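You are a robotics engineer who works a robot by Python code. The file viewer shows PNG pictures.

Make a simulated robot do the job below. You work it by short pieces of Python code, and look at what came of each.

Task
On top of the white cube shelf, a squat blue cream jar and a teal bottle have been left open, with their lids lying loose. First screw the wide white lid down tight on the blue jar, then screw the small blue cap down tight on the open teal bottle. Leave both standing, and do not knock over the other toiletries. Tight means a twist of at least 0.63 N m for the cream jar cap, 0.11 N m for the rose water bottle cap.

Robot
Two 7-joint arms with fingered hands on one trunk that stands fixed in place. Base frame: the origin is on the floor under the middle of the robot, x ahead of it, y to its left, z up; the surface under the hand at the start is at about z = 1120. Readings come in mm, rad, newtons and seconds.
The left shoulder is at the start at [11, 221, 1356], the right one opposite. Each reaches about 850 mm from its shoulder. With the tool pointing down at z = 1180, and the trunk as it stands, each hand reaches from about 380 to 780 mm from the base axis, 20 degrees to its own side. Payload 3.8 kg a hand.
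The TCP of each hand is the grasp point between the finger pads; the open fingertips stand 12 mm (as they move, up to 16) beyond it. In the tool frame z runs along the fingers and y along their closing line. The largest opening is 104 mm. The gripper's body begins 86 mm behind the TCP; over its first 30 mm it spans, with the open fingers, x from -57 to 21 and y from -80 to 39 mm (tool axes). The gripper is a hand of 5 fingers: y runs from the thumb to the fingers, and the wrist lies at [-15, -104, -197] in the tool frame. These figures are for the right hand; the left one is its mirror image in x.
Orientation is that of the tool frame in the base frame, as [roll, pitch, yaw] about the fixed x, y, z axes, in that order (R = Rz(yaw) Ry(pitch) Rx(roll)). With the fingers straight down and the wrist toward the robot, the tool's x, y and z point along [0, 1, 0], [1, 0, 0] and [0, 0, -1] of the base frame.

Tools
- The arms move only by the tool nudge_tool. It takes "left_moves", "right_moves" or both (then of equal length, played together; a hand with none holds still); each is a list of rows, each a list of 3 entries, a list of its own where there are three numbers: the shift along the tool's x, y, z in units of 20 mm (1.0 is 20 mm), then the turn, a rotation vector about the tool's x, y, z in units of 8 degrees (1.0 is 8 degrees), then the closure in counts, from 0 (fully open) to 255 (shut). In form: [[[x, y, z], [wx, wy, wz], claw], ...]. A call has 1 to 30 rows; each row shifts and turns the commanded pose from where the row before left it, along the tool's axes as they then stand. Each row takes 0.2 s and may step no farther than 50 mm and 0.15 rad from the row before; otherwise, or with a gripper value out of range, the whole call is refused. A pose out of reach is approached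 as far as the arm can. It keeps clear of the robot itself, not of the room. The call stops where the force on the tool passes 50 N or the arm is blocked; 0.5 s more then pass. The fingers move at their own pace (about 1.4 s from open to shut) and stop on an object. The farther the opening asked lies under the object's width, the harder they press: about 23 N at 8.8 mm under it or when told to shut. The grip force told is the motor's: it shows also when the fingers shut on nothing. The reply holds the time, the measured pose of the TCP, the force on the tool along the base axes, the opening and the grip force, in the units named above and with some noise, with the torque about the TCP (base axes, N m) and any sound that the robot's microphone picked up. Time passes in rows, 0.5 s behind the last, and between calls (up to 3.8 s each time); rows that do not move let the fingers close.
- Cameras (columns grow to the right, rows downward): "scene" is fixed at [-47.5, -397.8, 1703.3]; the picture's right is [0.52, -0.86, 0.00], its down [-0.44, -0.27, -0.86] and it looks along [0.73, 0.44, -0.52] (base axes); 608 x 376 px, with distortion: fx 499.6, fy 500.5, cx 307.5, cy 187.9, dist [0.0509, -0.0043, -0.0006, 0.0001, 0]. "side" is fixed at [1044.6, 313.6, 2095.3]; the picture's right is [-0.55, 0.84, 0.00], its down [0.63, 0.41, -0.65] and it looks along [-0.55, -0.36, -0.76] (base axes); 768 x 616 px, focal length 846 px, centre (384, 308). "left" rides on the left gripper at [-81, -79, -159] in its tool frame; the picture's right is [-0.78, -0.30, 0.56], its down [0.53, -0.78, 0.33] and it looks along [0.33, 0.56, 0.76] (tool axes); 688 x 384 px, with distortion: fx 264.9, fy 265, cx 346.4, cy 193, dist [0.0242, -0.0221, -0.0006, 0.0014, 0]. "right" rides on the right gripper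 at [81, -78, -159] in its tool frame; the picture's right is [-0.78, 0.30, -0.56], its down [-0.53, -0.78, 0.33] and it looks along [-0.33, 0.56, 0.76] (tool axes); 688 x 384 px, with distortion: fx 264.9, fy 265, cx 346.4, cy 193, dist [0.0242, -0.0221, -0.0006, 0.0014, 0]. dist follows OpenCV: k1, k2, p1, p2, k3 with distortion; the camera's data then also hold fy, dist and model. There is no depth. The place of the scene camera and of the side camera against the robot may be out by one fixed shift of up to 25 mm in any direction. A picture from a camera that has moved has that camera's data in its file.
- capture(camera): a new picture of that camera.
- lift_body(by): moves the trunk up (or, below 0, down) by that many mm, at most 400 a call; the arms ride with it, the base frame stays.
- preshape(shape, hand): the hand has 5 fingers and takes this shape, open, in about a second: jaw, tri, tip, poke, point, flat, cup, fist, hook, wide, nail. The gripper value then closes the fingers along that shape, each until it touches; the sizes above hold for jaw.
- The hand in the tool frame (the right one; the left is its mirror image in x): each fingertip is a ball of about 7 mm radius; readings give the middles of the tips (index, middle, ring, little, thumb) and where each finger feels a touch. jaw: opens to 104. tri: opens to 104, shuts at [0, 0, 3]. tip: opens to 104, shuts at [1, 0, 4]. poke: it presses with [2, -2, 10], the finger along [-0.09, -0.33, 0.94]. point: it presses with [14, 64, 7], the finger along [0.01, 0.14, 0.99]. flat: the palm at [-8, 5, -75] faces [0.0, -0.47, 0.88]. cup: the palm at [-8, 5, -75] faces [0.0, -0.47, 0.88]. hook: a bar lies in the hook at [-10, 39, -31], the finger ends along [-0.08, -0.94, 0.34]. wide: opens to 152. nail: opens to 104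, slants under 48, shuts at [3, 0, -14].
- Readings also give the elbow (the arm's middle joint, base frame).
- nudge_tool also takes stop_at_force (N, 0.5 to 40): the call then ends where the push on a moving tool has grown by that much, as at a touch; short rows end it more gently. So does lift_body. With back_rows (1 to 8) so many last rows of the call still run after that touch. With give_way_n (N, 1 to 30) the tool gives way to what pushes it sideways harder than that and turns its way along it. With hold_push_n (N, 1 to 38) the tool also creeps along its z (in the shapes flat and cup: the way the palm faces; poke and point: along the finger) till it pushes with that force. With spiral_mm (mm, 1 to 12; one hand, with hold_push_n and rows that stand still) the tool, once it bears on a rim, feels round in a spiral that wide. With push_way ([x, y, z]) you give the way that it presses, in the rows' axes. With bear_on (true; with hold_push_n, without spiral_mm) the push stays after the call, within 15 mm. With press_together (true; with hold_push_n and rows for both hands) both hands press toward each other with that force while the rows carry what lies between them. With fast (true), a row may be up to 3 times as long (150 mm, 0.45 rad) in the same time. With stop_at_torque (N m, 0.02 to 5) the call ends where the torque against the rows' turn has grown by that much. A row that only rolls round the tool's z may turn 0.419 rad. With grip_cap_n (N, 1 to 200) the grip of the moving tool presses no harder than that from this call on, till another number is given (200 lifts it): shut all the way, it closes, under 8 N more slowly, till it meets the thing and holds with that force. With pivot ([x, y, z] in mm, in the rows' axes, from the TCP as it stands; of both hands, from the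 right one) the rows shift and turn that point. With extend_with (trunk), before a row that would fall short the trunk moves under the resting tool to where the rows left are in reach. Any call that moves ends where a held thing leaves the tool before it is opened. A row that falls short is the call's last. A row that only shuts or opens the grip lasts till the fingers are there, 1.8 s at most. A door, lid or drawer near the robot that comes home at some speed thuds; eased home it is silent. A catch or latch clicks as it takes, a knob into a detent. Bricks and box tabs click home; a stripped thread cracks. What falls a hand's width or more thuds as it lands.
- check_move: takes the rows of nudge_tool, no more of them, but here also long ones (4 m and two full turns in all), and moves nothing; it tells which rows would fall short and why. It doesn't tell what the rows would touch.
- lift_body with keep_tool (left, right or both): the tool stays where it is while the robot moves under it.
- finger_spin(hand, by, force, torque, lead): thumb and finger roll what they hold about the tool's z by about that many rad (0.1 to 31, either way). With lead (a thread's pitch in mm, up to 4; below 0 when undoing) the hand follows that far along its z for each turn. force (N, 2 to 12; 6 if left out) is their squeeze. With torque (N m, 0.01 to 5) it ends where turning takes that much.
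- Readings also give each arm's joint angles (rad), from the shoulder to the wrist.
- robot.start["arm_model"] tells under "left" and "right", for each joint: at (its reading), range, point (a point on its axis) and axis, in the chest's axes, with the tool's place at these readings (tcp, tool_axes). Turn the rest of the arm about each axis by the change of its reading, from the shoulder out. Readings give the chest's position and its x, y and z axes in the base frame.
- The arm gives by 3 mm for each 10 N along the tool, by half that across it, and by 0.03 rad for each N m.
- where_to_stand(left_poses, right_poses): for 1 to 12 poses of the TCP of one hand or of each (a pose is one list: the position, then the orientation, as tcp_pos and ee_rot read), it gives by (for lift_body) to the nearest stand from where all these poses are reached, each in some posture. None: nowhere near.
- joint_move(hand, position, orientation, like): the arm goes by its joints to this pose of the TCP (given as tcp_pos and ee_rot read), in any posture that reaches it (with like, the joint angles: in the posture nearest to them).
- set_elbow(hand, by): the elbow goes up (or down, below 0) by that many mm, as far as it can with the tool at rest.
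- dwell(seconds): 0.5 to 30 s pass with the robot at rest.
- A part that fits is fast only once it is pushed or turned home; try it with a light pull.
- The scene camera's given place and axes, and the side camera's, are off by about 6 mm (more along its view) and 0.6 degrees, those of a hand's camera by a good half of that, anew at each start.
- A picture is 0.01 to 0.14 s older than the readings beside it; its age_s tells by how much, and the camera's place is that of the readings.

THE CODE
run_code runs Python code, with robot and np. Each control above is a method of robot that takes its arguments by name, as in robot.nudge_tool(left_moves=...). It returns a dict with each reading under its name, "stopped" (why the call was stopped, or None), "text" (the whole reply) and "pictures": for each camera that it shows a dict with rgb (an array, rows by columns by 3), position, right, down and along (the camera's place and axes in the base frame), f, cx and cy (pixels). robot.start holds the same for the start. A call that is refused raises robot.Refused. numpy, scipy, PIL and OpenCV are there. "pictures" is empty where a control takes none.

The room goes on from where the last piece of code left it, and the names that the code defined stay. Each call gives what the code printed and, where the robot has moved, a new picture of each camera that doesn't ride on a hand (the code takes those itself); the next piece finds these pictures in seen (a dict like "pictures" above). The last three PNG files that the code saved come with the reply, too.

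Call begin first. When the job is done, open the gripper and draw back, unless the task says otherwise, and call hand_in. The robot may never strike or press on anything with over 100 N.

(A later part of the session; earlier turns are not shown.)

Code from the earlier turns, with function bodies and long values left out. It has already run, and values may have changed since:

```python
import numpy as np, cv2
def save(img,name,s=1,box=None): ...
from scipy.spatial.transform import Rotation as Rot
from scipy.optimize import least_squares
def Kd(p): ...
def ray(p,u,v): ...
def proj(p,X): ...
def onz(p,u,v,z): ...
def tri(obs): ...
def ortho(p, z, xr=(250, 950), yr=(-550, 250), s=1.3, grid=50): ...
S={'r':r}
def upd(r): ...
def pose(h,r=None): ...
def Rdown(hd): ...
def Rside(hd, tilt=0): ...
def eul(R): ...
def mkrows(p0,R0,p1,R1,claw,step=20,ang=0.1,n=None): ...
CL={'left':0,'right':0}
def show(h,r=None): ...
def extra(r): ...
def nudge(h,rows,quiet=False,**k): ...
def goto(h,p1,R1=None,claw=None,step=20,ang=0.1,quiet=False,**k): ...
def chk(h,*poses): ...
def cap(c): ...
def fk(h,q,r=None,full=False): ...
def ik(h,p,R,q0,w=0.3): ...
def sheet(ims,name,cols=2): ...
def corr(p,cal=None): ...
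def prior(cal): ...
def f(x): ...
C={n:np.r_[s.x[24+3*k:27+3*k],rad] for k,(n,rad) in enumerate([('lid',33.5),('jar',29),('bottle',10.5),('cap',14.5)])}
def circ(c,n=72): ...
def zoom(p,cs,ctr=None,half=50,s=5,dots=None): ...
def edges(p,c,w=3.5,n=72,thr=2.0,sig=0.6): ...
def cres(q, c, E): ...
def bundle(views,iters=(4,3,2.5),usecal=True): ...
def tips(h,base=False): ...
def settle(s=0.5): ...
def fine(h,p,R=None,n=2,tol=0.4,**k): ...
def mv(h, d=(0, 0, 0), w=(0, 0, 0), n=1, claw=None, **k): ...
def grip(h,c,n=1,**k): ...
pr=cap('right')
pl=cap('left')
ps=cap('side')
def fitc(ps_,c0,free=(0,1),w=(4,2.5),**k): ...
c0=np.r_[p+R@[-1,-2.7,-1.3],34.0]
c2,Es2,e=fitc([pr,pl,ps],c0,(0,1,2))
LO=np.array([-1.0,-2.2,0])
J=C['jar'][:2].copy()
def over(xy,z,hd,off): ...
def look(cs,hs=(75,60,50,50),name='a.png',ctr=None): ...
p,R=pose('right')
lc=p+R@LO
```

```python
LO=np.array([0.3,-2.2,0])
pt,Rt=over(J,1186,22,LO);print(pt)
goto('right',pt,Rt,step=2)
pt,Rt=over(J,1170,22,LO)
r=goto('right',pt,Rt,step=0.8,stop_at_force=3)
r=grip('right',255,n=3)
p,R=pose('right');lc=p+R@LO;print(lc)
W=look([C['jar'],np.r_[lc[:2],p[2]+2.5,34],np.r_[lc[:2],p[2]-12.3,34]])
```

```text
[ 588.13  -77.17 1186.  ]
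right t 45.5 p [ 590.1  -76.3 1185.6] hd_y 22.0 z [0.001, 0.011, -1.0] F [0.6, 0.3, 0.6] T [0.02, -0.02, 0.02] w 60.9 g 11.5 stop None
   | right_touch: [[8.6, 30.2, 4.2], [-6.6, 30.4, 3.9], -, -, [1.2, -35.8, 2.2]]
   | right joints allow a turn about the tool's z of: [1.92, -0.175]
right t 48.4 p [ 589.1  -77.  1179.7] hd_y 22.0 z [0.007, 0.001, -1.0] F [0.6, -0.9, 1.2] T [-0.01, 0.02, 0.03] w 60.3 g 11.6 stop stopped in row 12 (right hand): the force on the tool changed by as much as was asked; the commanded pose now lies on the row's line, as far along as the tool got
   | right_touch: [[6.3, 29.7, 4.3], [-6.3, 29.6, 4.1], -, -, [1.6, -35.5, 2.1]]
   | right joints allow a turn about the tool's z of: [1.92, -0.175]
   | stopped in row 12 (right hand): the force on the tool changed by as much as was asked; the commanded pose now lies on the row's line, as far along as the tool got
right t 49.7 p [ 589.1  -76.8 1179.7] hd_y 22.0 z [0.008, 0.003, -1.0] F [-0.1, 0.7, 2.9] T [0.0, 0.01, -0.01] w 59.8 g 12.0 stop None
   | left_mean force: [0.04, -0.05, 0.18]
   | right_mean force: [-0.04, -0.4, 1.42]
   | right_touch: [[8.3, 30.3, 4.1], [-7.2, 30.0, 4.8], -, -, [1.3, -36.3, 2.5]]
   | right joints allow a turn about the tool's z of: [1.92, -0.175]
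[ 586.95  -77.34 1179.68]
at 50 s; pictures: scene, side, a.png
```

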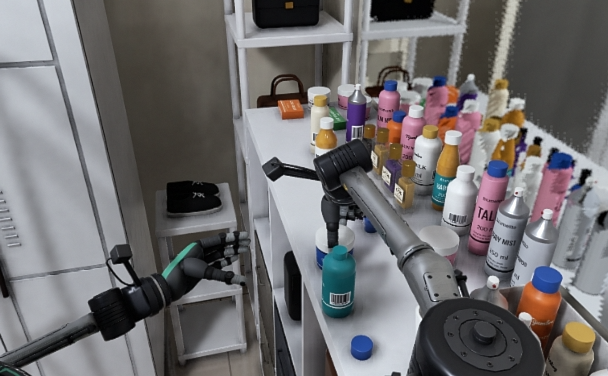

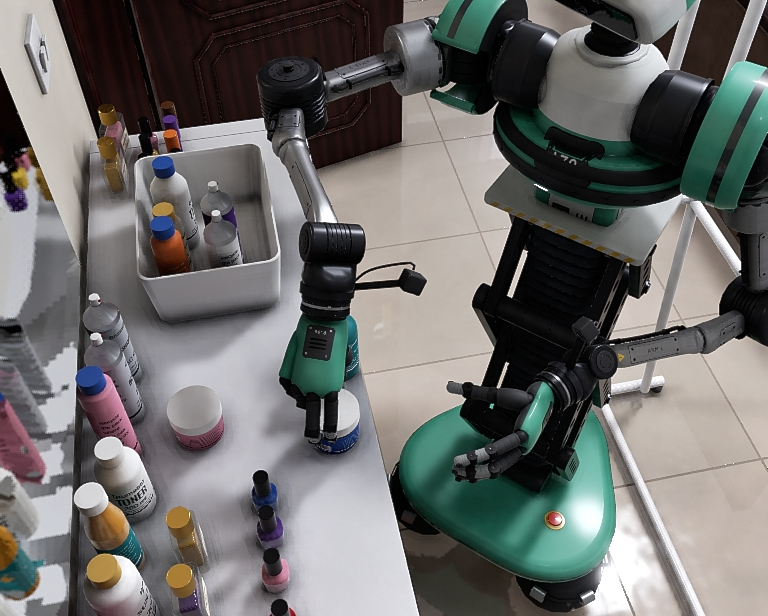

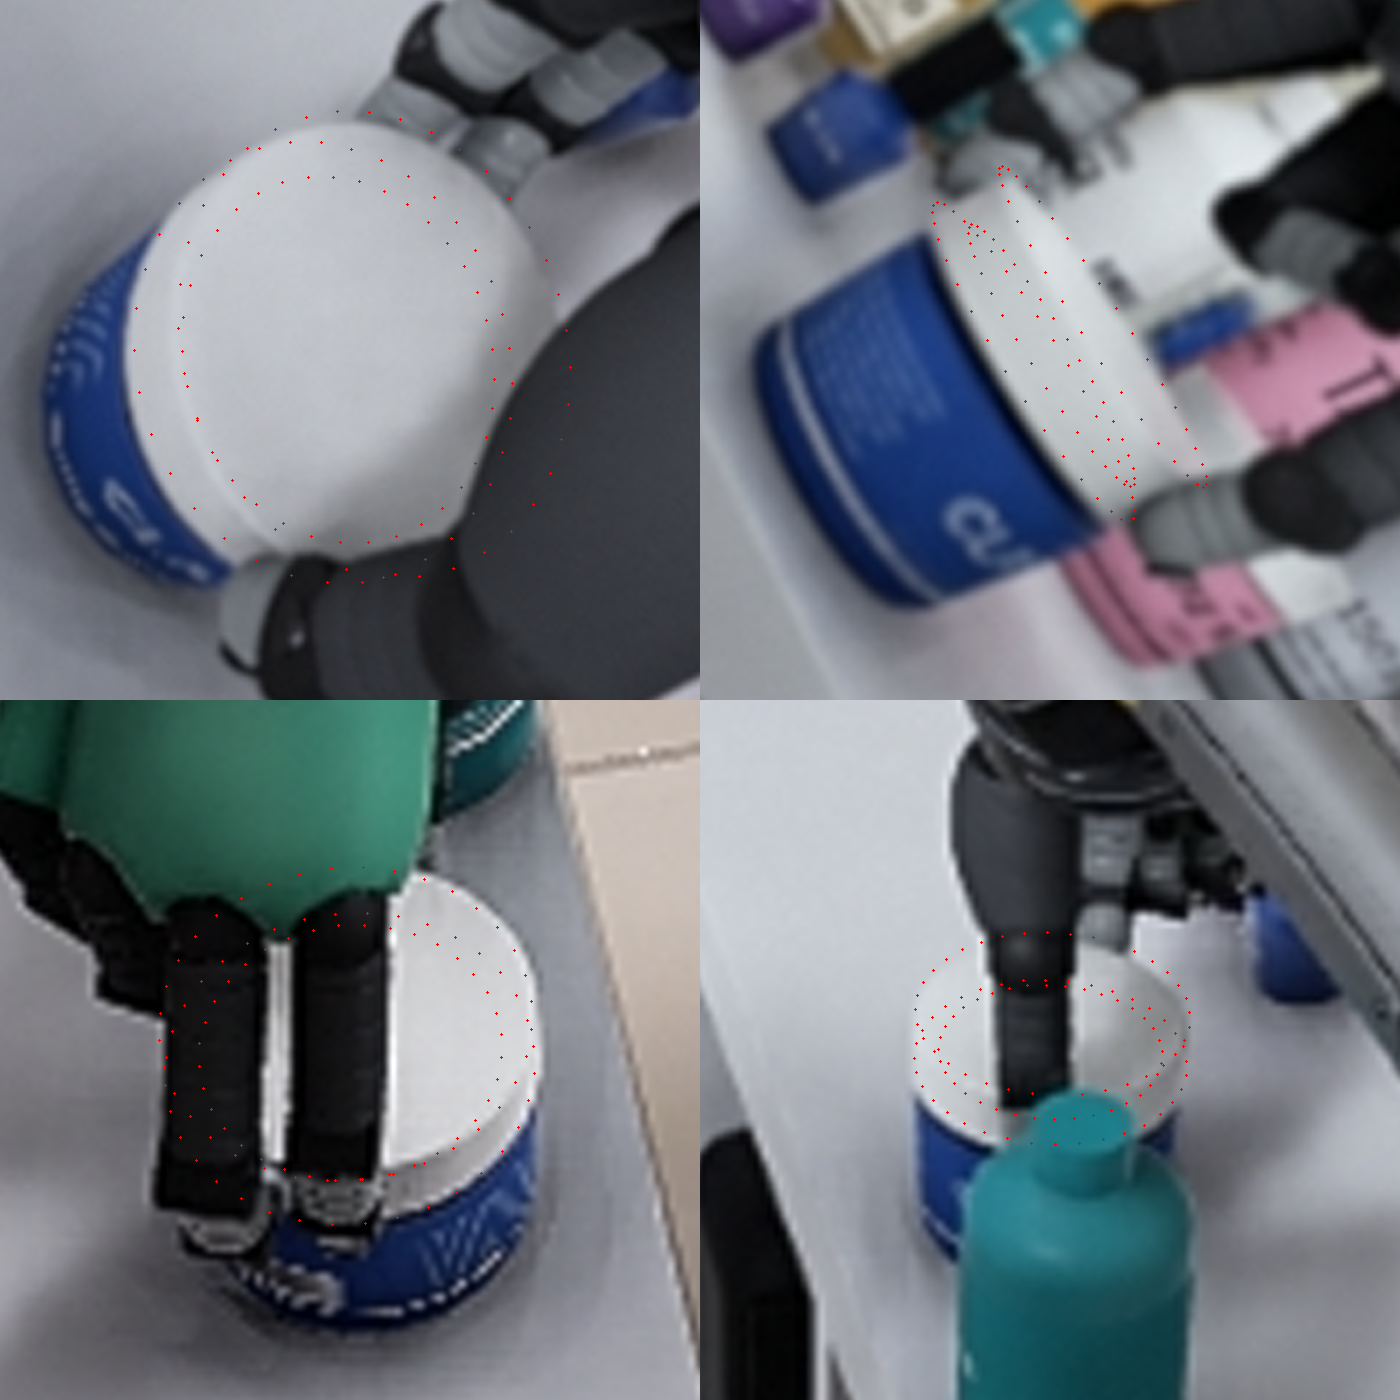

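```python
def turn(h,deg,per=4,off=None,claw=None,dz=0,**k):
    n=int(np.ceil(abs(deg)/per)); claw=CL[h] if claw is None else claw
    rows=[[[0,0,dz/n/20],[0,0,deg/n/8],int(claw)] for i in range(n)]
    if off is not None: k['pivot']=[float(v) for v in off]
    return nudge(h,rows,**k)
L0=cap('left')
grip('right',255,n=2,grip_cap_n=16,quiet=True)
for i in range(2):
    r=turn('right',32,off=LO,hold_push_n=5,stop_at_torque=0.3)
    if r['stopped']: break
p,R=pose('right');lc=p+R@LO;print(lc,S['r']['right_joint angles'])
W=look([C['jar']])
```

```text
right t 52.4 p [ 589.2  -77.3 1179.2] hd_y -10.1 z [0.008, -0.002, -1.0] F [0.3, 0.9, 4.9] T [0.03, -0.05, 0.06] w 59.0 g 15.9 stop None
   | right_touch: [[8.3, 29.6, 4.3], [-7.8, 28.5, 4.8], -, -, [0.6, -35.8, 1.7]]
   | right joints allow a turn about the tool's z of: [1.396, -0.698]
right t 54.5 p [ 586.2  -78.9 1177.7] hd_y -42.0 z [0.008, 0.001, -1.0] F [-0.3, 0.1, 4.9] T [0.01, 0.01, 0.06] w 59.0 g 16.6 stop None
   | right_touch: [[8.9, 29.5, 3.8], [-7.1, 29.5, 4.4], -, -, [1.5, -36.7, 2.7]]
   | right joints allow a turn about the tool's z of: [0.873, -1.396]
[ 584.77  -77.21 1177.69] [1.611, 0.309, -1.56, 1.312, -2.19, 1.691, -1.452]
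at 55 s; pictures: scene, side, a.png
```

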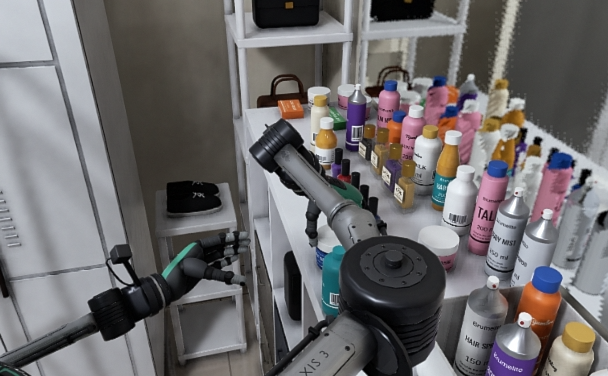

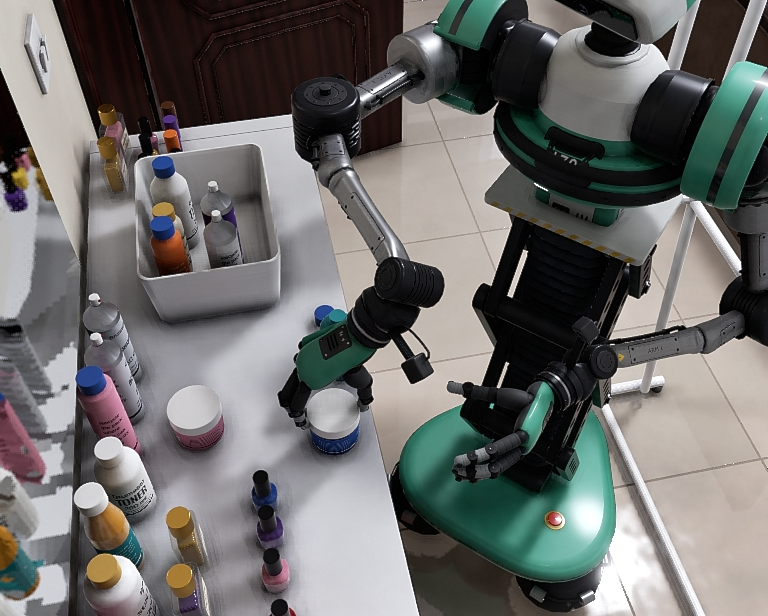

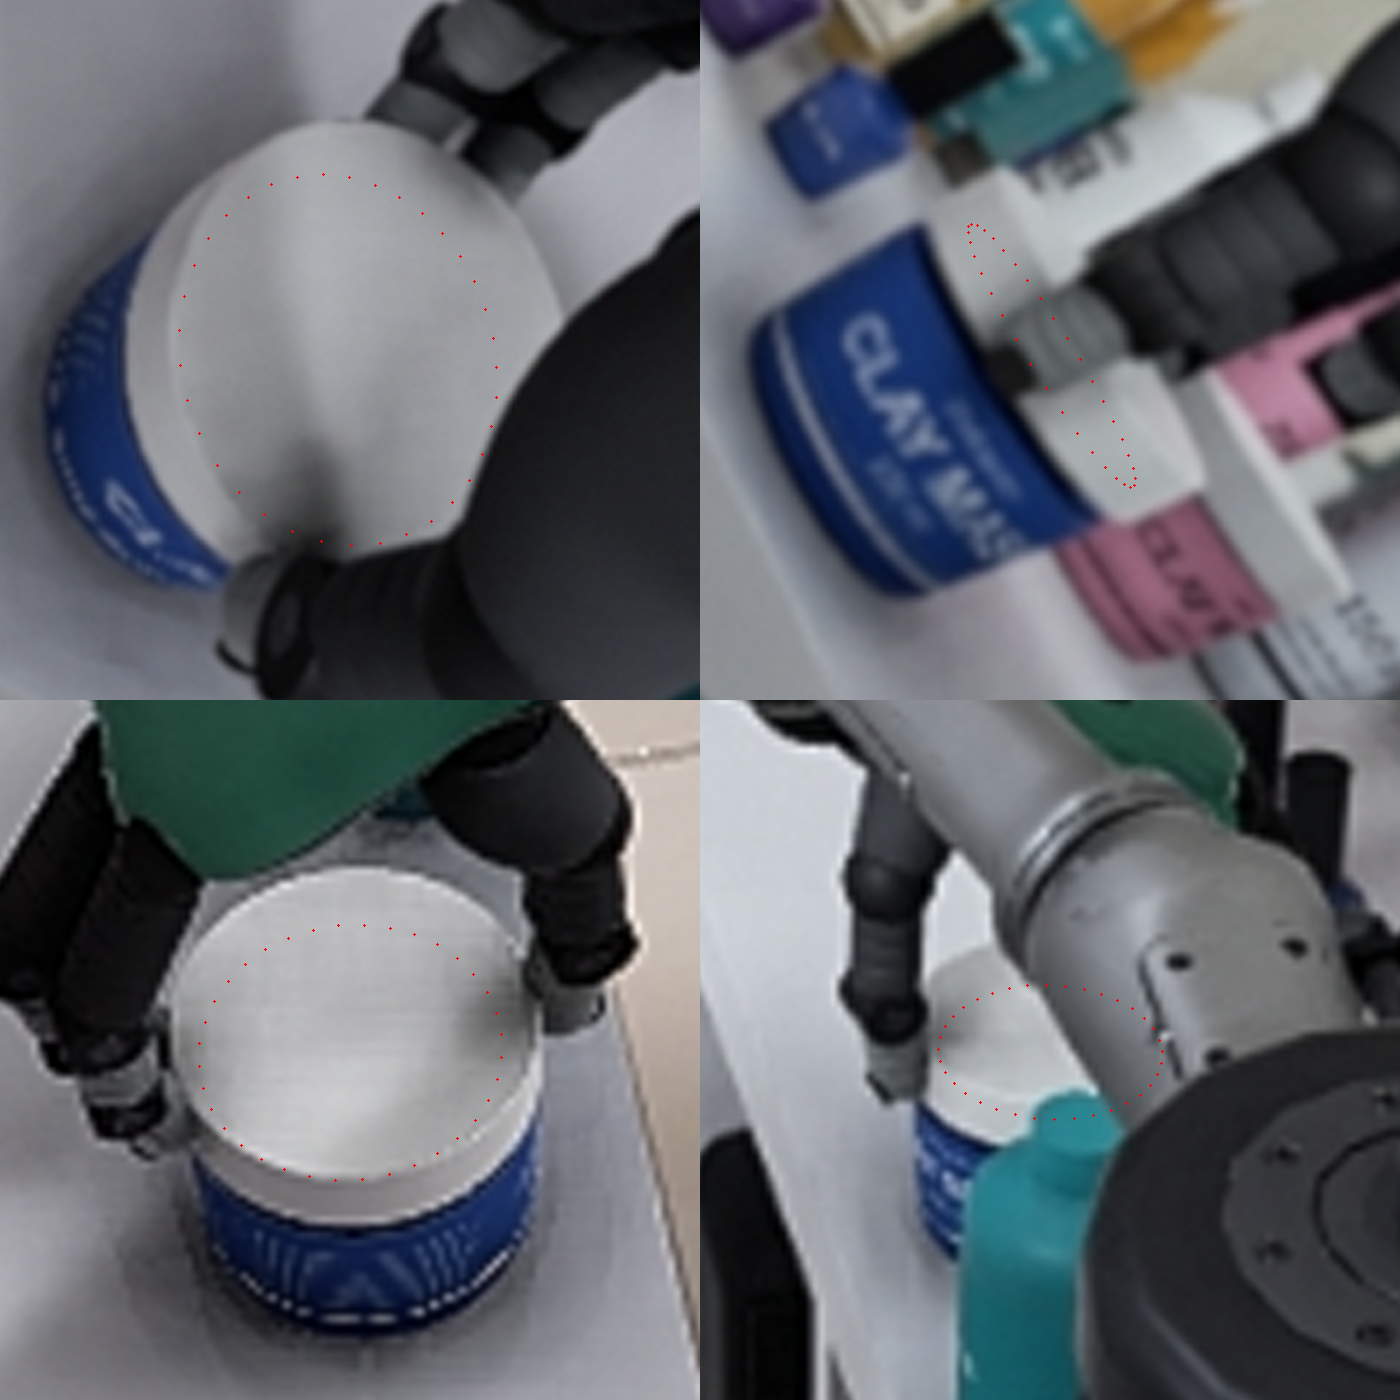

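```python
def lz(half=55,s=6,ctr=None):
    v=cap('left'); return zoom(v,[],ctr=proj(corr(v),np.r_[J,1155] if ctr is None else ctr)[0],half=half,s=s)
ims=[lz()]
turn('right',-64,off=LO,hold_push_n=1); ims.append(lz())
grip('right',255,n=2,grip_cap_n=200,quiet=True)
grip('right',255,n=8,hold_push_n=14); ims.append(lz())
turn('right',24,per=3,off=LO,hold_push_n=14,stop_at_torque=0.35); ims.append(lz())
sheet(ims,'a.png',2);print(tips('right'))
```

```text
right t 58.1 p [ 587.6  -76.9 1178.6] hd_y 21.7 z [0.007, -0.002, -1.0] F [-0.5, -0.1, 0.9] T [0.01, -0.02, -0.03] w 59.0 g 15.8 stop None
   | right_touch: [[8.0, 29.8, 4.1], [-8.2, 28.5, 4.7], -, -, [1.3, -36.3, 2.2]]
   | right joints allow a turn about the tool's z of: [1.92, -0.175]
right t 60.4 p [ 588.1  -76.1 1176.9] hd_y 21.6 z [0.013, 0.001, -1.0] F [-0.4, -0.8, 13.5] T [-0.02, 0.11, 0.0] w 58.1 g 23.4 stop None
   | left_mean force: [0.06, 0.19, 0.05]
   | right_mean force: [-0.17, -0.57, 11.35]
   | right_touch: [[7.0, 30.1, 4.6], [-8.0, 28.7, 3.7], -, -, [0.8, -35.3, 3.4]]
   | right joints allow a turn about the tool's z of: [1.92, -0.175]
right t 62.4 p [ 588.   -77.5 1176.4] hd_y -2.2 z [0.012, 0.004, -1.0] F [-0.2, -1.1, 13.9] T [0.02, 0.1, 0.1] w 58.2 g 23.6 stop None
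   | right_touch: [[8.3, 30.3, 4.1], [-7.9, 28.6, 4.0], -, -, [0.3, -35.9, 3.1]]
   | right joints allow a turn about the tool's z of: [1.571, -0.698]
[[  8.   33.5   4.2]
 [ -9.   33.2   3.6]
 [-24.8  -6.  -65.4]
 [-36.8  -5.2 -71.5]
 [ -0.7 -40.    3.7]]
at 62 s; pictures: scene, side, a.png
```

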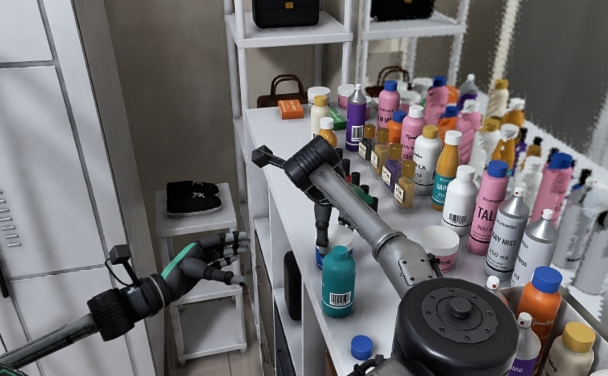

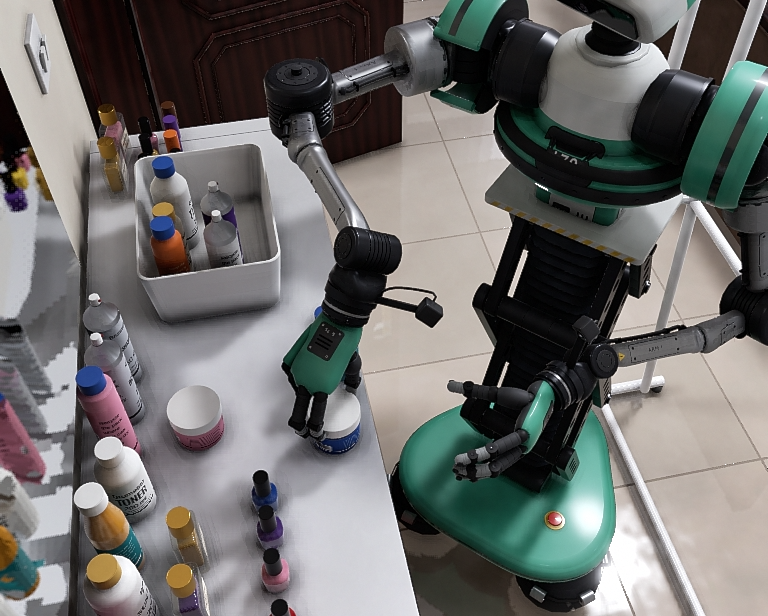

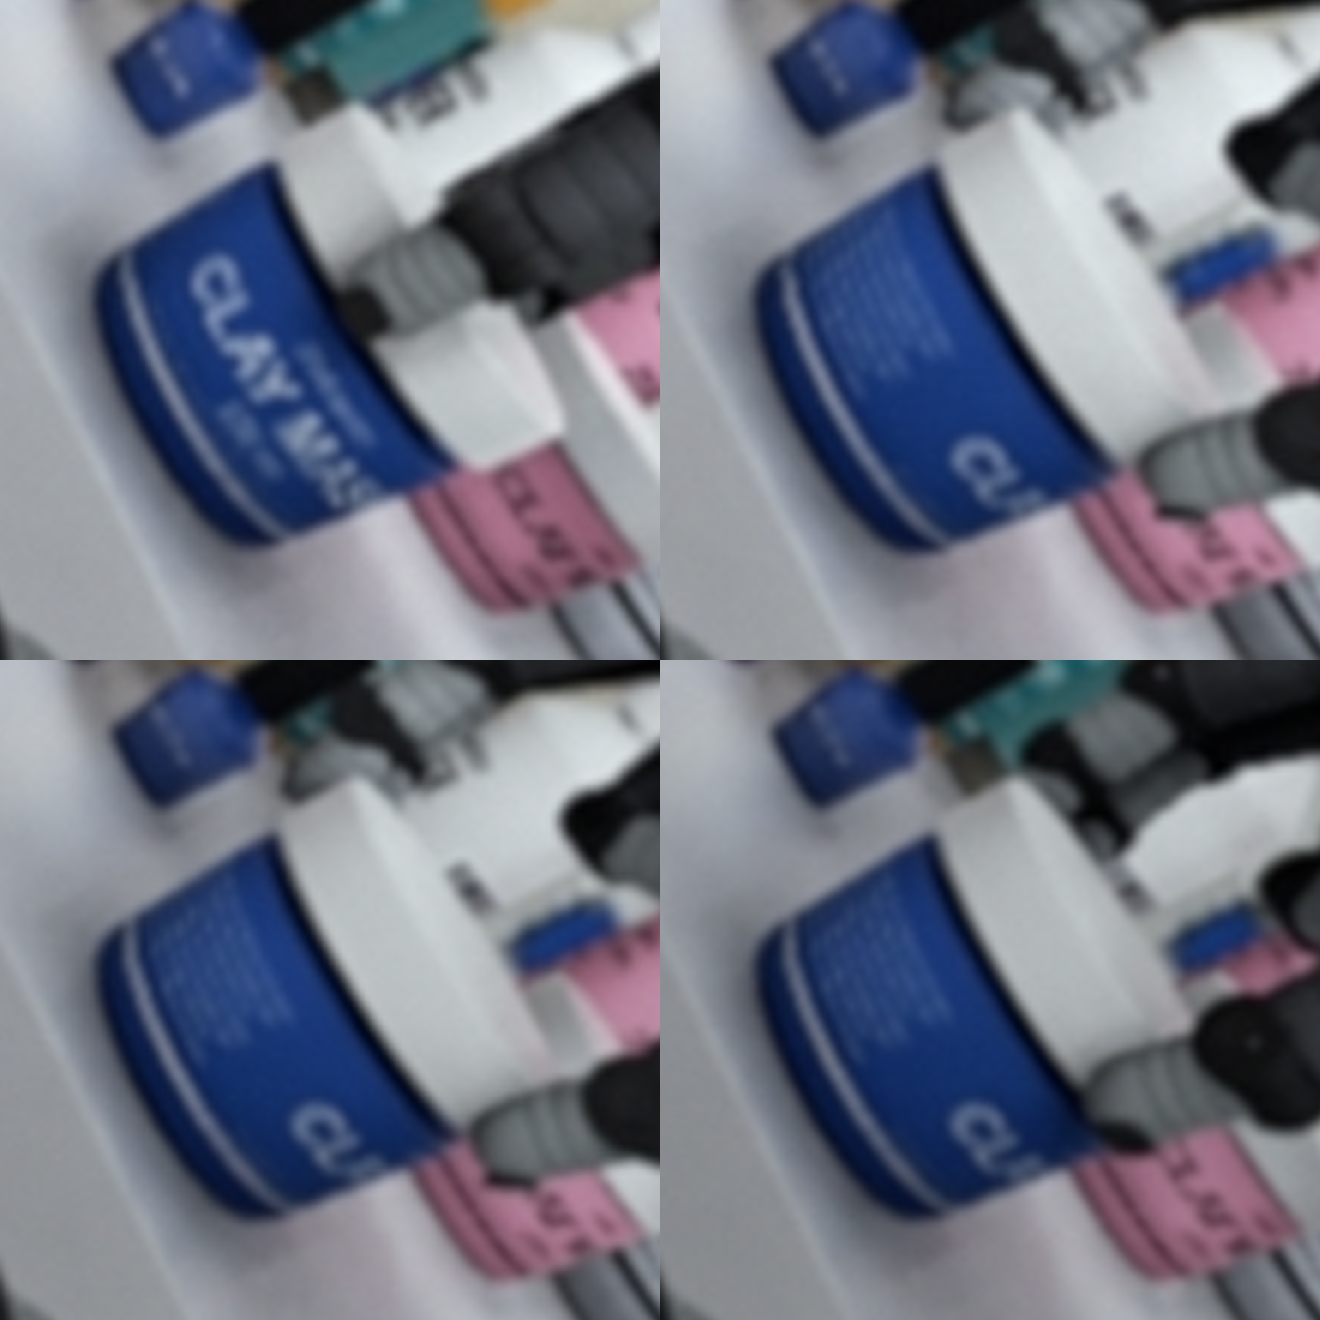

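```python
def hdy(h='right'):
    p,R=pose(h); return np.degrees(np.arctan2(R[1,1],R[0,1]))
TOT=24
h0=hdy();turn('right',42,per=3,off=LO,hold_push_n=14,stop_at_torque=0.35);TOT+=h0-hdy();ims=[lz()]
def unload(h='right'):
    return grip(h,CL[h],n=8,hold_push_n=1,quiet=True)
unload();show('right')
zrel=pose('right')[0][2]
grip('right',45,n=2)
LO=np.array([0.0,-2.5,0])
goto('right',*over(J,zrel,22,LO),ang=0.12)
fine('right',*over(J,zrel,22,LO),n=1,tol=1.0)
ims.append(lz())
grip('right',255,n=3)
ims.append(lz())
sheet(ims,'a.png',3);print(TOT)
```

```text
right t 65.6 p [ 586.   -79.3 1175.1] hd_y -43.9 z [0.007, 0.005, -1.0] F [-1.9, -0.9, 13.5] T [0.0, 0.02, 0.05] w 58.2 g 23.2 stop None
   | right_touch: [[6.5, 29.8, 3.5], [-7.8, 28.4, 4.3], -, -, [0.1, -36.0, 3.3]]
   | right joints allow a turn about the tool's z of: [0.873, -1.396]
right t 67.3 p [ 586.7  -79.3 1178.2] hd_y -44.0 z [0.001, 0.002, -1.0] F [0.0, 0.0, 1.5] T [-0.05, -0.03, 0.0] w 57.6 g 22.7 stop None
right t 68.9 p [ 587.5  -79.6 1176.7] hd_y -44.0 z [0.0, 0.001, -1.0] F [-0.7, -0.5, 0.5] T [0.01, 0.01, 0.01] w 85.8 g 0.0 stop None
   | left_mean force: [0.04, -0.26, 0.0]
   | right_mean force: [-0.12, -0.28, 0.59]
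   | right joints allow a turn about the tool's z of: [0.873, -1.396]
right t 71.3 p [ 588.4  -76.  1177.6] hd_y 21.9 z [0.002, -0.006, -1.0] F [0.6, -0.2, 0.4] T [-0.01, 0.02, 0.02] w 85.7 g 0.0 stop None
   | right joints allow a turn about the tool's z of: [1.92, -0.175]
right t 71.9 p [ 587.1  -75.7 1177.9] hd_y 21.8 z [-0.003, 0.002, -1.0] F [-0.3, -0.1, 0.1] T [0.01, -0.01, -0.01] w 85.7 g 0.1 stop None
right t 73.8 p [ 587.3  -75.5 1177.8] hd_y 21.7 z [-0.003, 0.001, -1.0] F [0.0, 0.3, -1.2] T [0.03, -0.01, -0.01] w 58.1 g 23.0 stop None
   | left_mean force: [-0.14, 0.0, -0.11]
   | right_mean force: [-0.1, -0.08, -0.05]
   | right_touch: [[7.5, 32.0, 4.2], [-8.3, 30.7, 3.8], -, -, [-0.5, -35.0, 2.3]]
   | right joints allow a turn about the tool's z of: [1.92, -0.175]
65.70940054455292
at 74 s; pictures: scene, side, a.png
```

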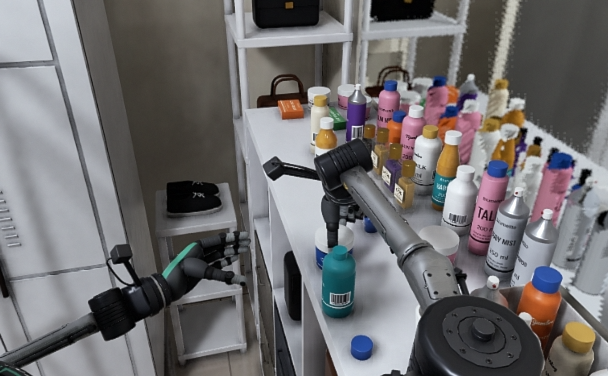

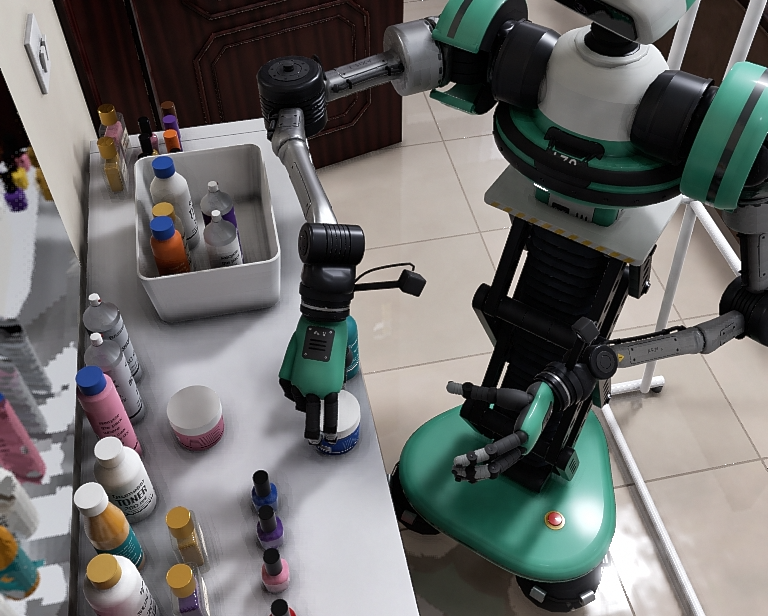

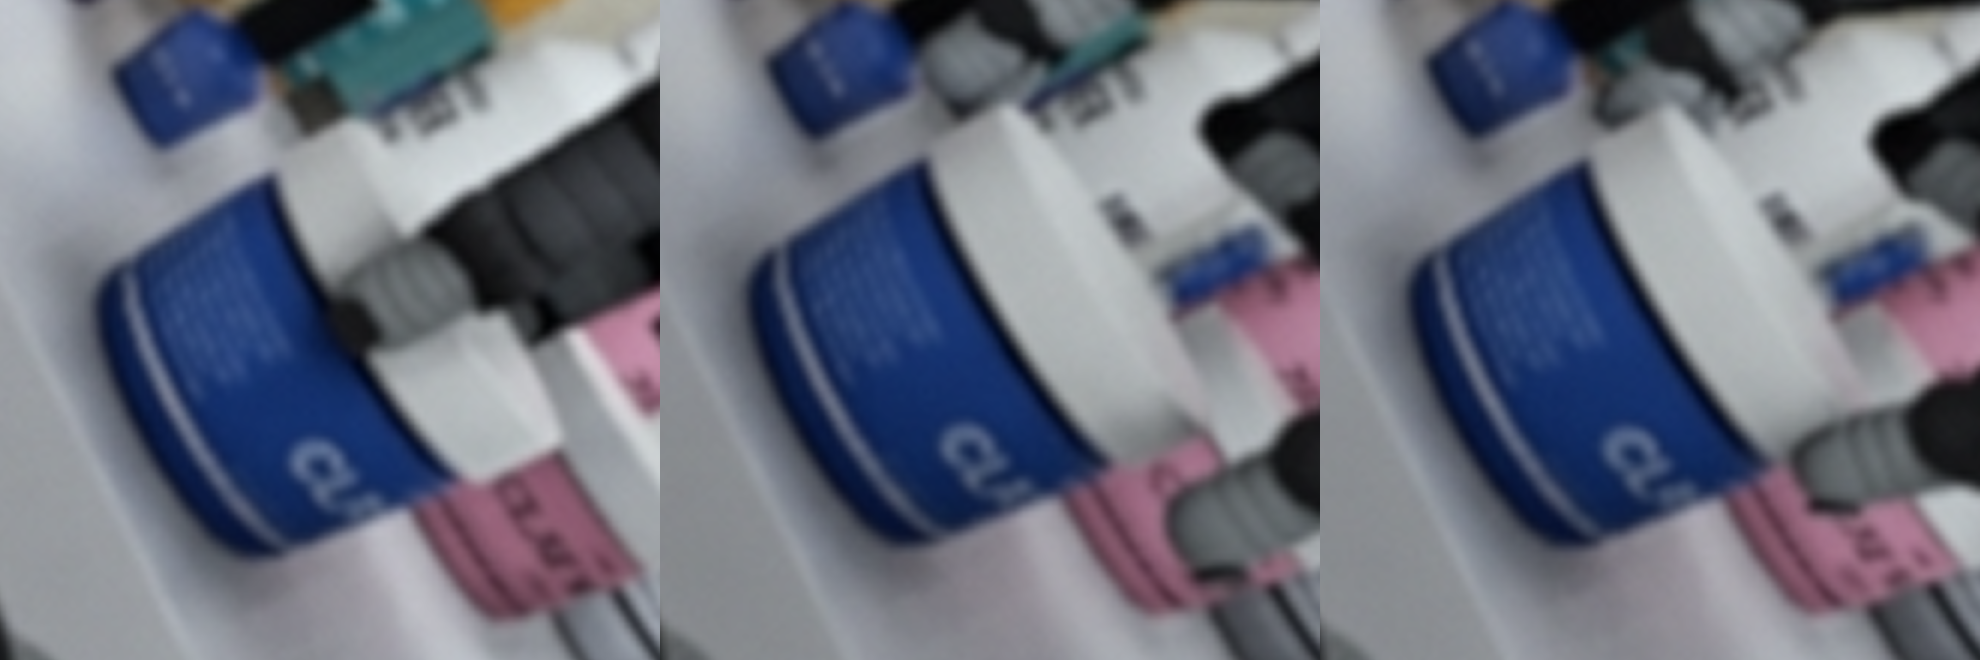

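```python
def lidoff():
    t=tips('right'); return np.array([(t[0,0]+t[1,0]+2*t[4,0])/4,((t[0,1]+t[1,1])/2+t[4,1])/2+0.9,0])
def stroke(deg=66,push=15,tq=0.35):
    global TOT,J
    off=lidoff()
    grip('right',255,n=8,hold_push_n=push,quiet=True)
    h0=hdy();r=turn('right',deg,per=4,off=off,hold_push_n=push,stop_at_torque=tq);TOT+=h0-hdy()
    return r
def regrip(hd=22,dz=0):
    global J
    unload();p,R=pose('right');J=(p+R@lidoff())[:2];z=p[2]+dz;print('unloaded',p,J,S['r']['right_ft_force'])
    grip('right',45,n=2,quiet=True)
    goto('right',*over(J,z,hd,LO),ang=0.12,quiet=True)
    grip('right',255,n=3,quiet=True);show('right')
ims=[]
for i in range(2):
    r=stroke();ims.append(lz());print('TOT',TOT)
    if r['stopped']: break
    regrip();ims.append(lz())
sheet(ims,'a.png',2)
```

```text
right t 79.4 p [ 586.7  -76.8 1176.5] hd_y -43.8 z [0.01, 0.003, -1.0] F [-0.8, -1.3, 14.6] T [0.0, -0.06, 0.09] w 55.5 g 23.0 stop None
   | right_touch: [[7.9, 30.5, 4.8], [-7.7, 30.7, 2.8], -, -, [1.5, -35.6, 1.3]]
   | right joints allow a turn about the tool's z of: [0.873, -1.396]
TOT 131.1998834547697
unloaded [ 587.2  -77.8 1177.4] [586.65 -75.78] [0.6, 0.9, 0.8]
right t 87.8 p [ 588.1  -73.2 1178.5] hd_y 21.8 z [-0.004, 0.007, -1.0] F [-0.5, 0.2, 0.8] T [-0.01, -0.01, -0.01] w 56.1 g 23.0 stop None
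right t 93.5 p [ 589.1  -74.4 1174.6] hd_y -43.8 z [0.011, 0.011, -1.0] F [0.0, -2.2, 15.2] T [-0.03, -0.05, 0.07] w 56.0 g 23.2 stop None
   | right_touch: [[9.7, 32.0, 3.8], [-6.9, 32.9, 3.5], -, -, [2.0, -34.2, 2.6]]
   | right joints allow a turn about the tool's z of: [0.873, -1.396]
TOT 196.9142674434338
unloaded [ 588.6  -72.5 1177.1] [589.12 -71.75] [1.4, -0.9, 0.8]
right t 101.4 p [ 592.5  -72.5 1175.4] hd_y 22.2 z [-0.003, -0.0, -1.0] F [0.0, 0.1, 0.4] T [0.01, -0.03, 0.01] w 59.5 g 23.2 stop None
at 101 s; pictures: scene, side, a.png
```

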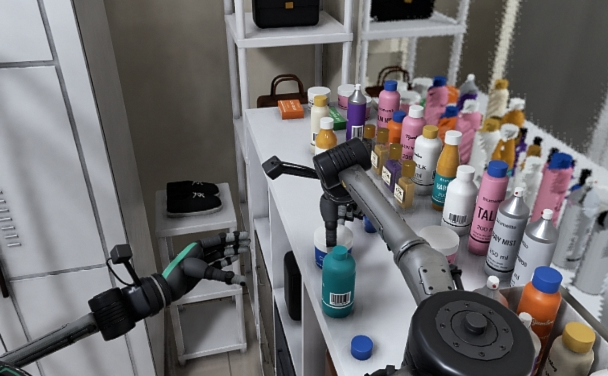

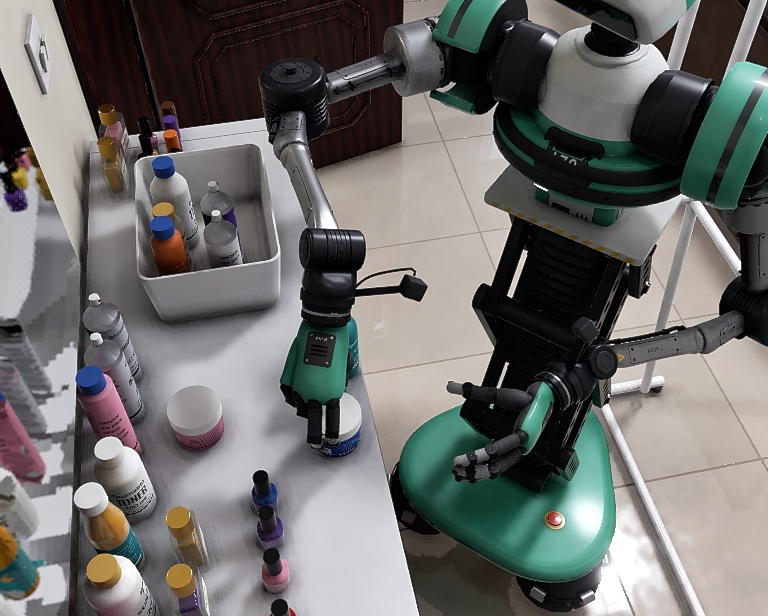

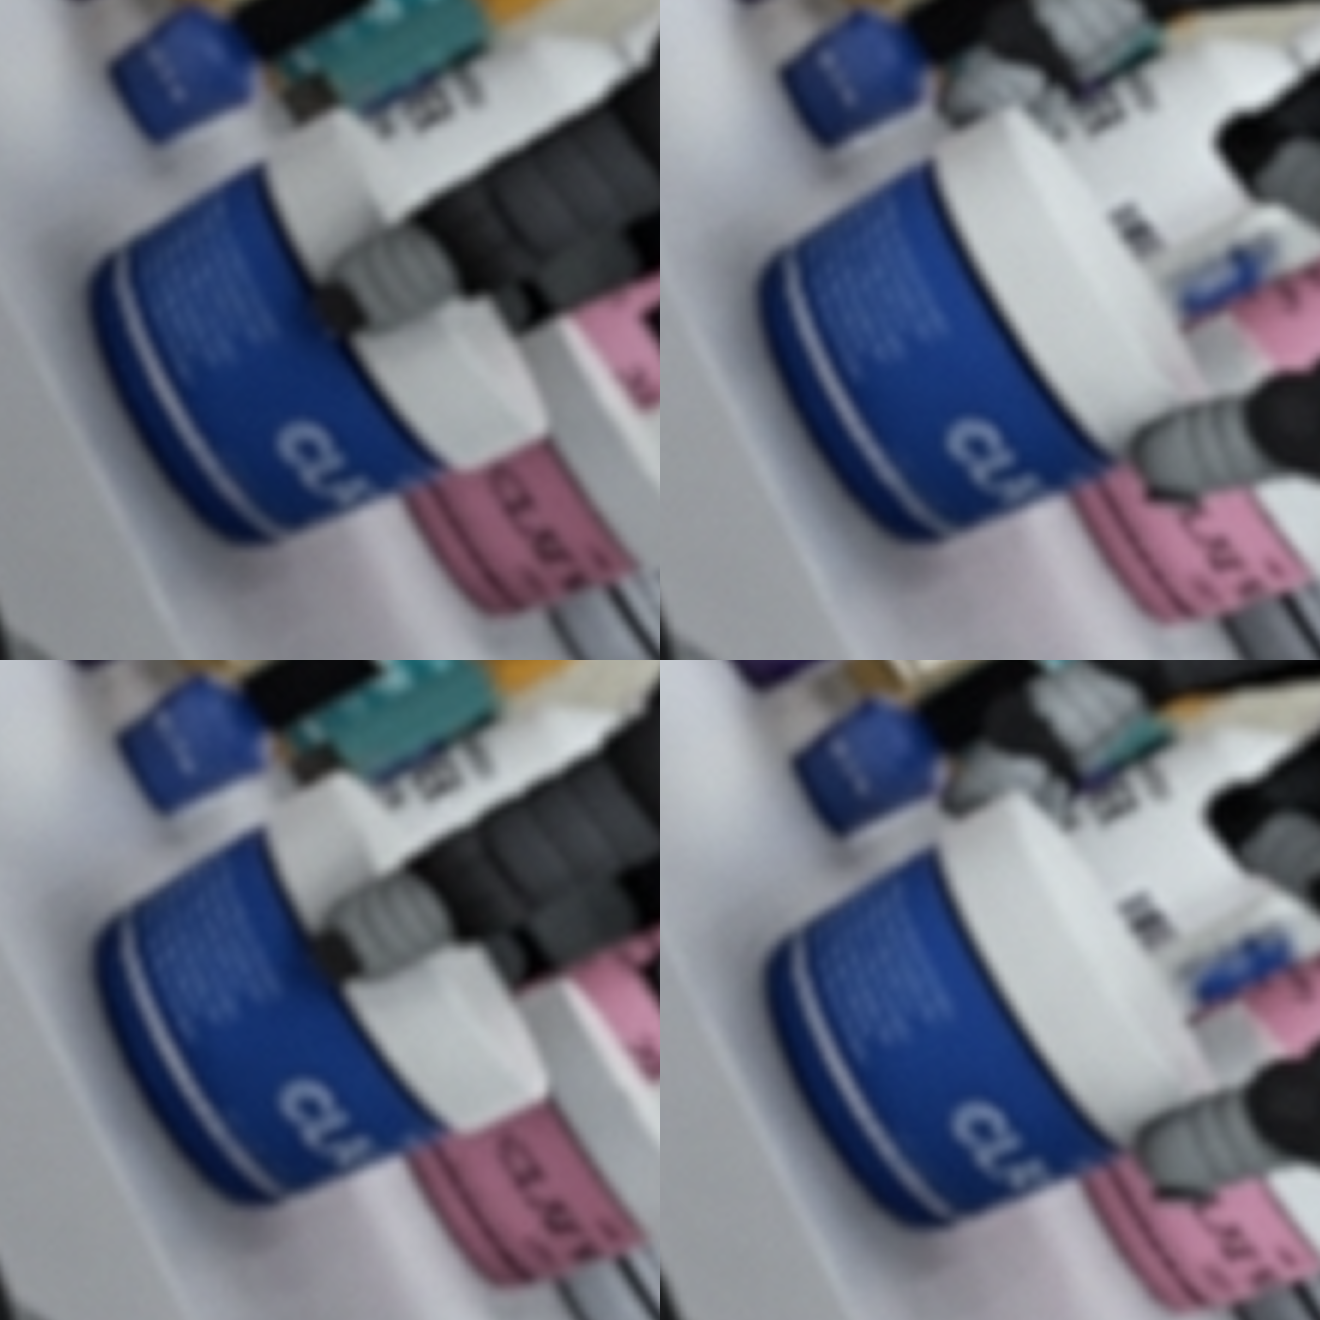

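```python
J0=C['jar'][:2].copy()
def regrip(hd=22,z=None):
    global J
    unload();p,R=pose('right');J=(p+R@lidoff())[:2];z=z or p[2];print('unloaded',p,J,S['r']['right_ft_force'])
    grip('right',45,n=2,quiet=True)
    J=J+np.clip(J0-J,-2,2)
    goto('right',*over(J,z,hd,LO),ang=0.12,quiet=True)
    grip('right',255,n=3,quiet=True);show('right')
ims=[]
for i in range(2):
    r=stroke();ims.append(lz());print('TOT',TOT)
    if r['stopped']: break
    regrip(z=1176);ims.append(lz())
sheet(ims,'a.png',2)
```

```text
right t 107.1 p [ 591.8  -76.  1173.3] hd_y -43.7 z [0.008, 0.005, -1.0] F [-0.2, 1.0, 14.1] T [0.05, 0.03, 0.13] w 57.4 g 22.9 stop None
   | right_touch: [[7.6, 27.0, 3.4], [-8.0, 27.0, 3.3], -, -, [-0.7, -39.1, 2.4]]
   | right joints allow a turn about the tool's z of: [0.698, -1.396]
TOT 262.7475849517367
unloaded [ 592.7  -76.9 1174.4] [589.13 -72.82] [0.1, -0.1, 0.7]
right t 115.0 p [ 587.9  -73.8 1175.6] hd_y 21.8 z [-0.001, -0.008, -1.0] F [-0.1, -0.4, -0.4] T [0.01, 0.02, 0.0] w 56.9 g 23.3 stop None
right t 120.8 p [ 588.3  -72.6 1174.1] hd_y -43.6 z [0.007, 0.004, -1.0] F [0.3, -0.6, 15.3] T [-0.01, -0.04, 0.15] w 55.4 g 23.3 stop None
   | right_touch: [[8.5, 33.3, 3.4], [-8.3, 31.7, 3.1], -, -, [-0.6, -33.2, 1.9]]
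   | right joints allow a turn about the tool's z of: [0.698, -1.396]
TOT 328.0678506471295
unloaded [ 589.1  -72.7 1175.5] [590.14 -72.34] [0.8, 0.0, 1.0]
right t 129.6 p [ 590.3  -74.7 1175.8] hd_y 21.8 z [-0.002, -0.002, -1.0] F [0.3, -0.5, 0.0] T [0.01, 0.0, -0.04] w 55.2 g 22.8 stop None
at 130 s; pictures: scene, side, a.png
```

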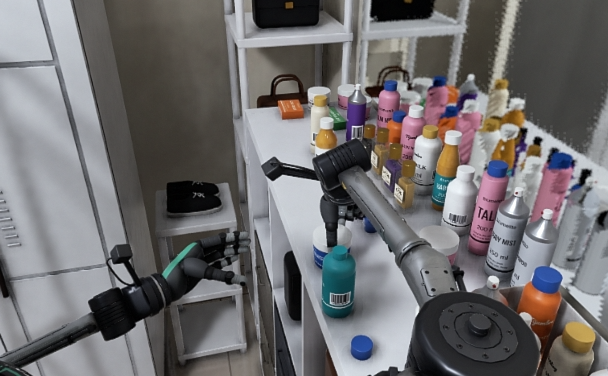

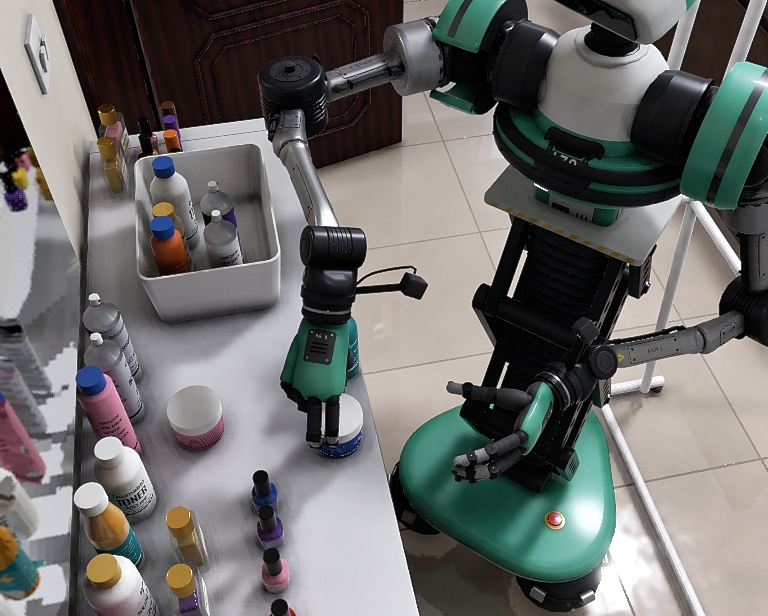

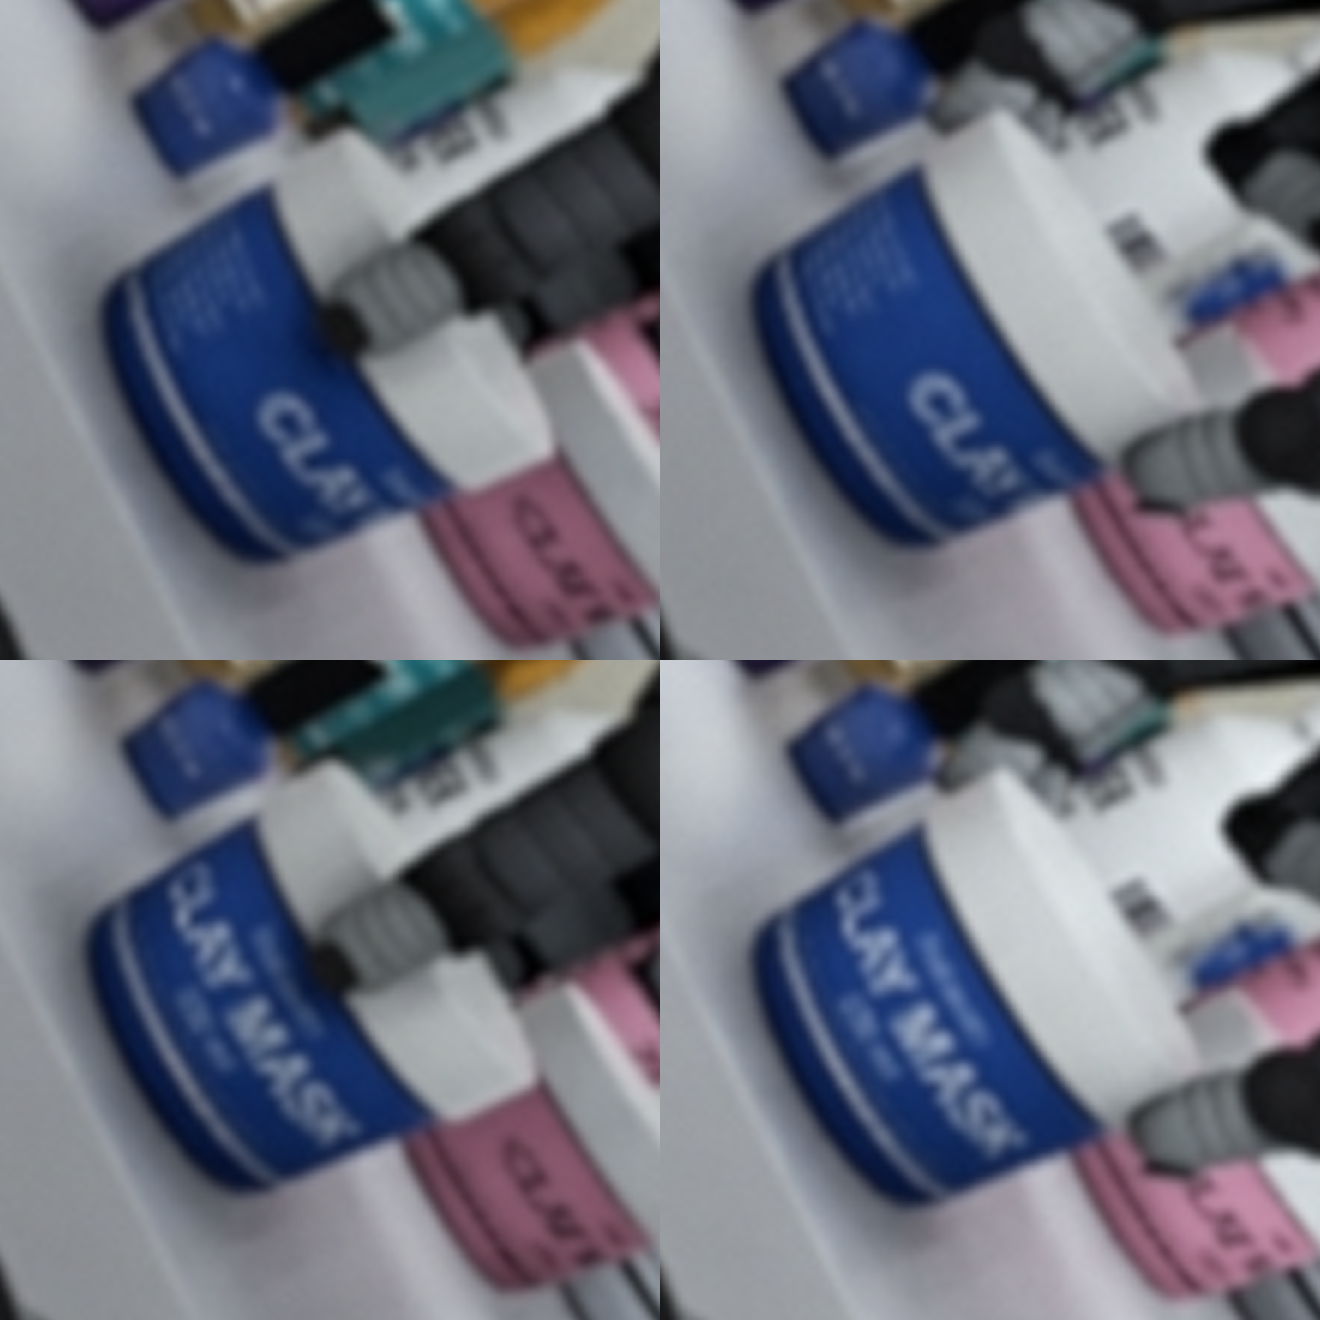

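```python
p,R=pose('right');J=(p+R@lidoff())[:2];print(J)
grip('right',45,n=2,quiet=True)
goto('right',*over(J,1175.5,-44,LO),ang=0.12,quiet=True)
grip('right',255,n=4)
ims=[lz()]
mv('right',(0,0,5),n=5)
grip('right',255,n=6)
ims.append(lz());sheet(ims,'a.png',2);print(tips('right'))
upd(robot.preshape(shape='tri',hand='left'));settle(1);print(tips('left'))
```

```text
[590.9  -74.65]
right t 136.4 p [ 592.7  -75.7 1174.7] hd_y -43.7 z [0.003, -0.006, -1.0] F [0.0, 0.0, -0.3] T [-0.05, 0.01, 0.02] w 62.6 g 23.6 stop None
   | left_mean force: [0.04, 0.02, 0.02]
   | right_mean force: [0.09, 0.03, 0.09]
   | right_touch: [[7.2, 25.5, 3.4], [-8.4, 24.3, 2.5], -, -, [-0.9, -41.3, -0.2]]
   | right joints allow a turn about the tool's z of: [0.698, -1.396]
right t 137.6 p [ 591.9  -74.2 1179.6] hd_y -43.8 z [0.003, -0.006, -1.0] F [-0.7, -1.8, -1.4] T [-0.01, -0.04, 0.01] w 62.6 g 22.9 stop None
   | right_touch: [[8.6, 26.1, 3.4], [-7.7, 25.1, 2.5], -, -, [-1.6, -41.2, 0.7]]
   | right joints allow a turn about the tool's z of: [0.698, -1.396]
right t 138.9 p [ 592.   -74.5 1179.4] hd_y -43.8 z [0.003, -0.006, -1.0] F [-0.4, 0.3, -1.9] T [0.03, -0.02, 0.01] w 62.2 g 23.0 stop None
   | left_mean force: [-0.08, 0.06, -0.16]
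   | right_mean force: [-0.02, -0.01, -1.41]
   | right_touch: [[7.9, 26.3, 4.2], [-7.1, 26.0, 2.6], -, -, [-0.8, -41.5, -0.7]]
   | right joints allow a turn about the tool's z of: [0.698, -1.396]
[[  8.5  30.4   4.2]
 [ -9.   29.8   2.6]
 [-26.6  -5.7 -64.9]
 [-36.9  -4.5 -70. ]
 [ -0.3 -44.6   3.3]]
[[ -7.9  59.1   4.1]
 [  8.7  59.    3.8]
 [ 25.2  -6.5 -55.2]
 [ 36.   -7.8 -62.1]
 [ -0.3 -60.4   2.6]]
at 141 s; pictures: scene, side, a.png
```

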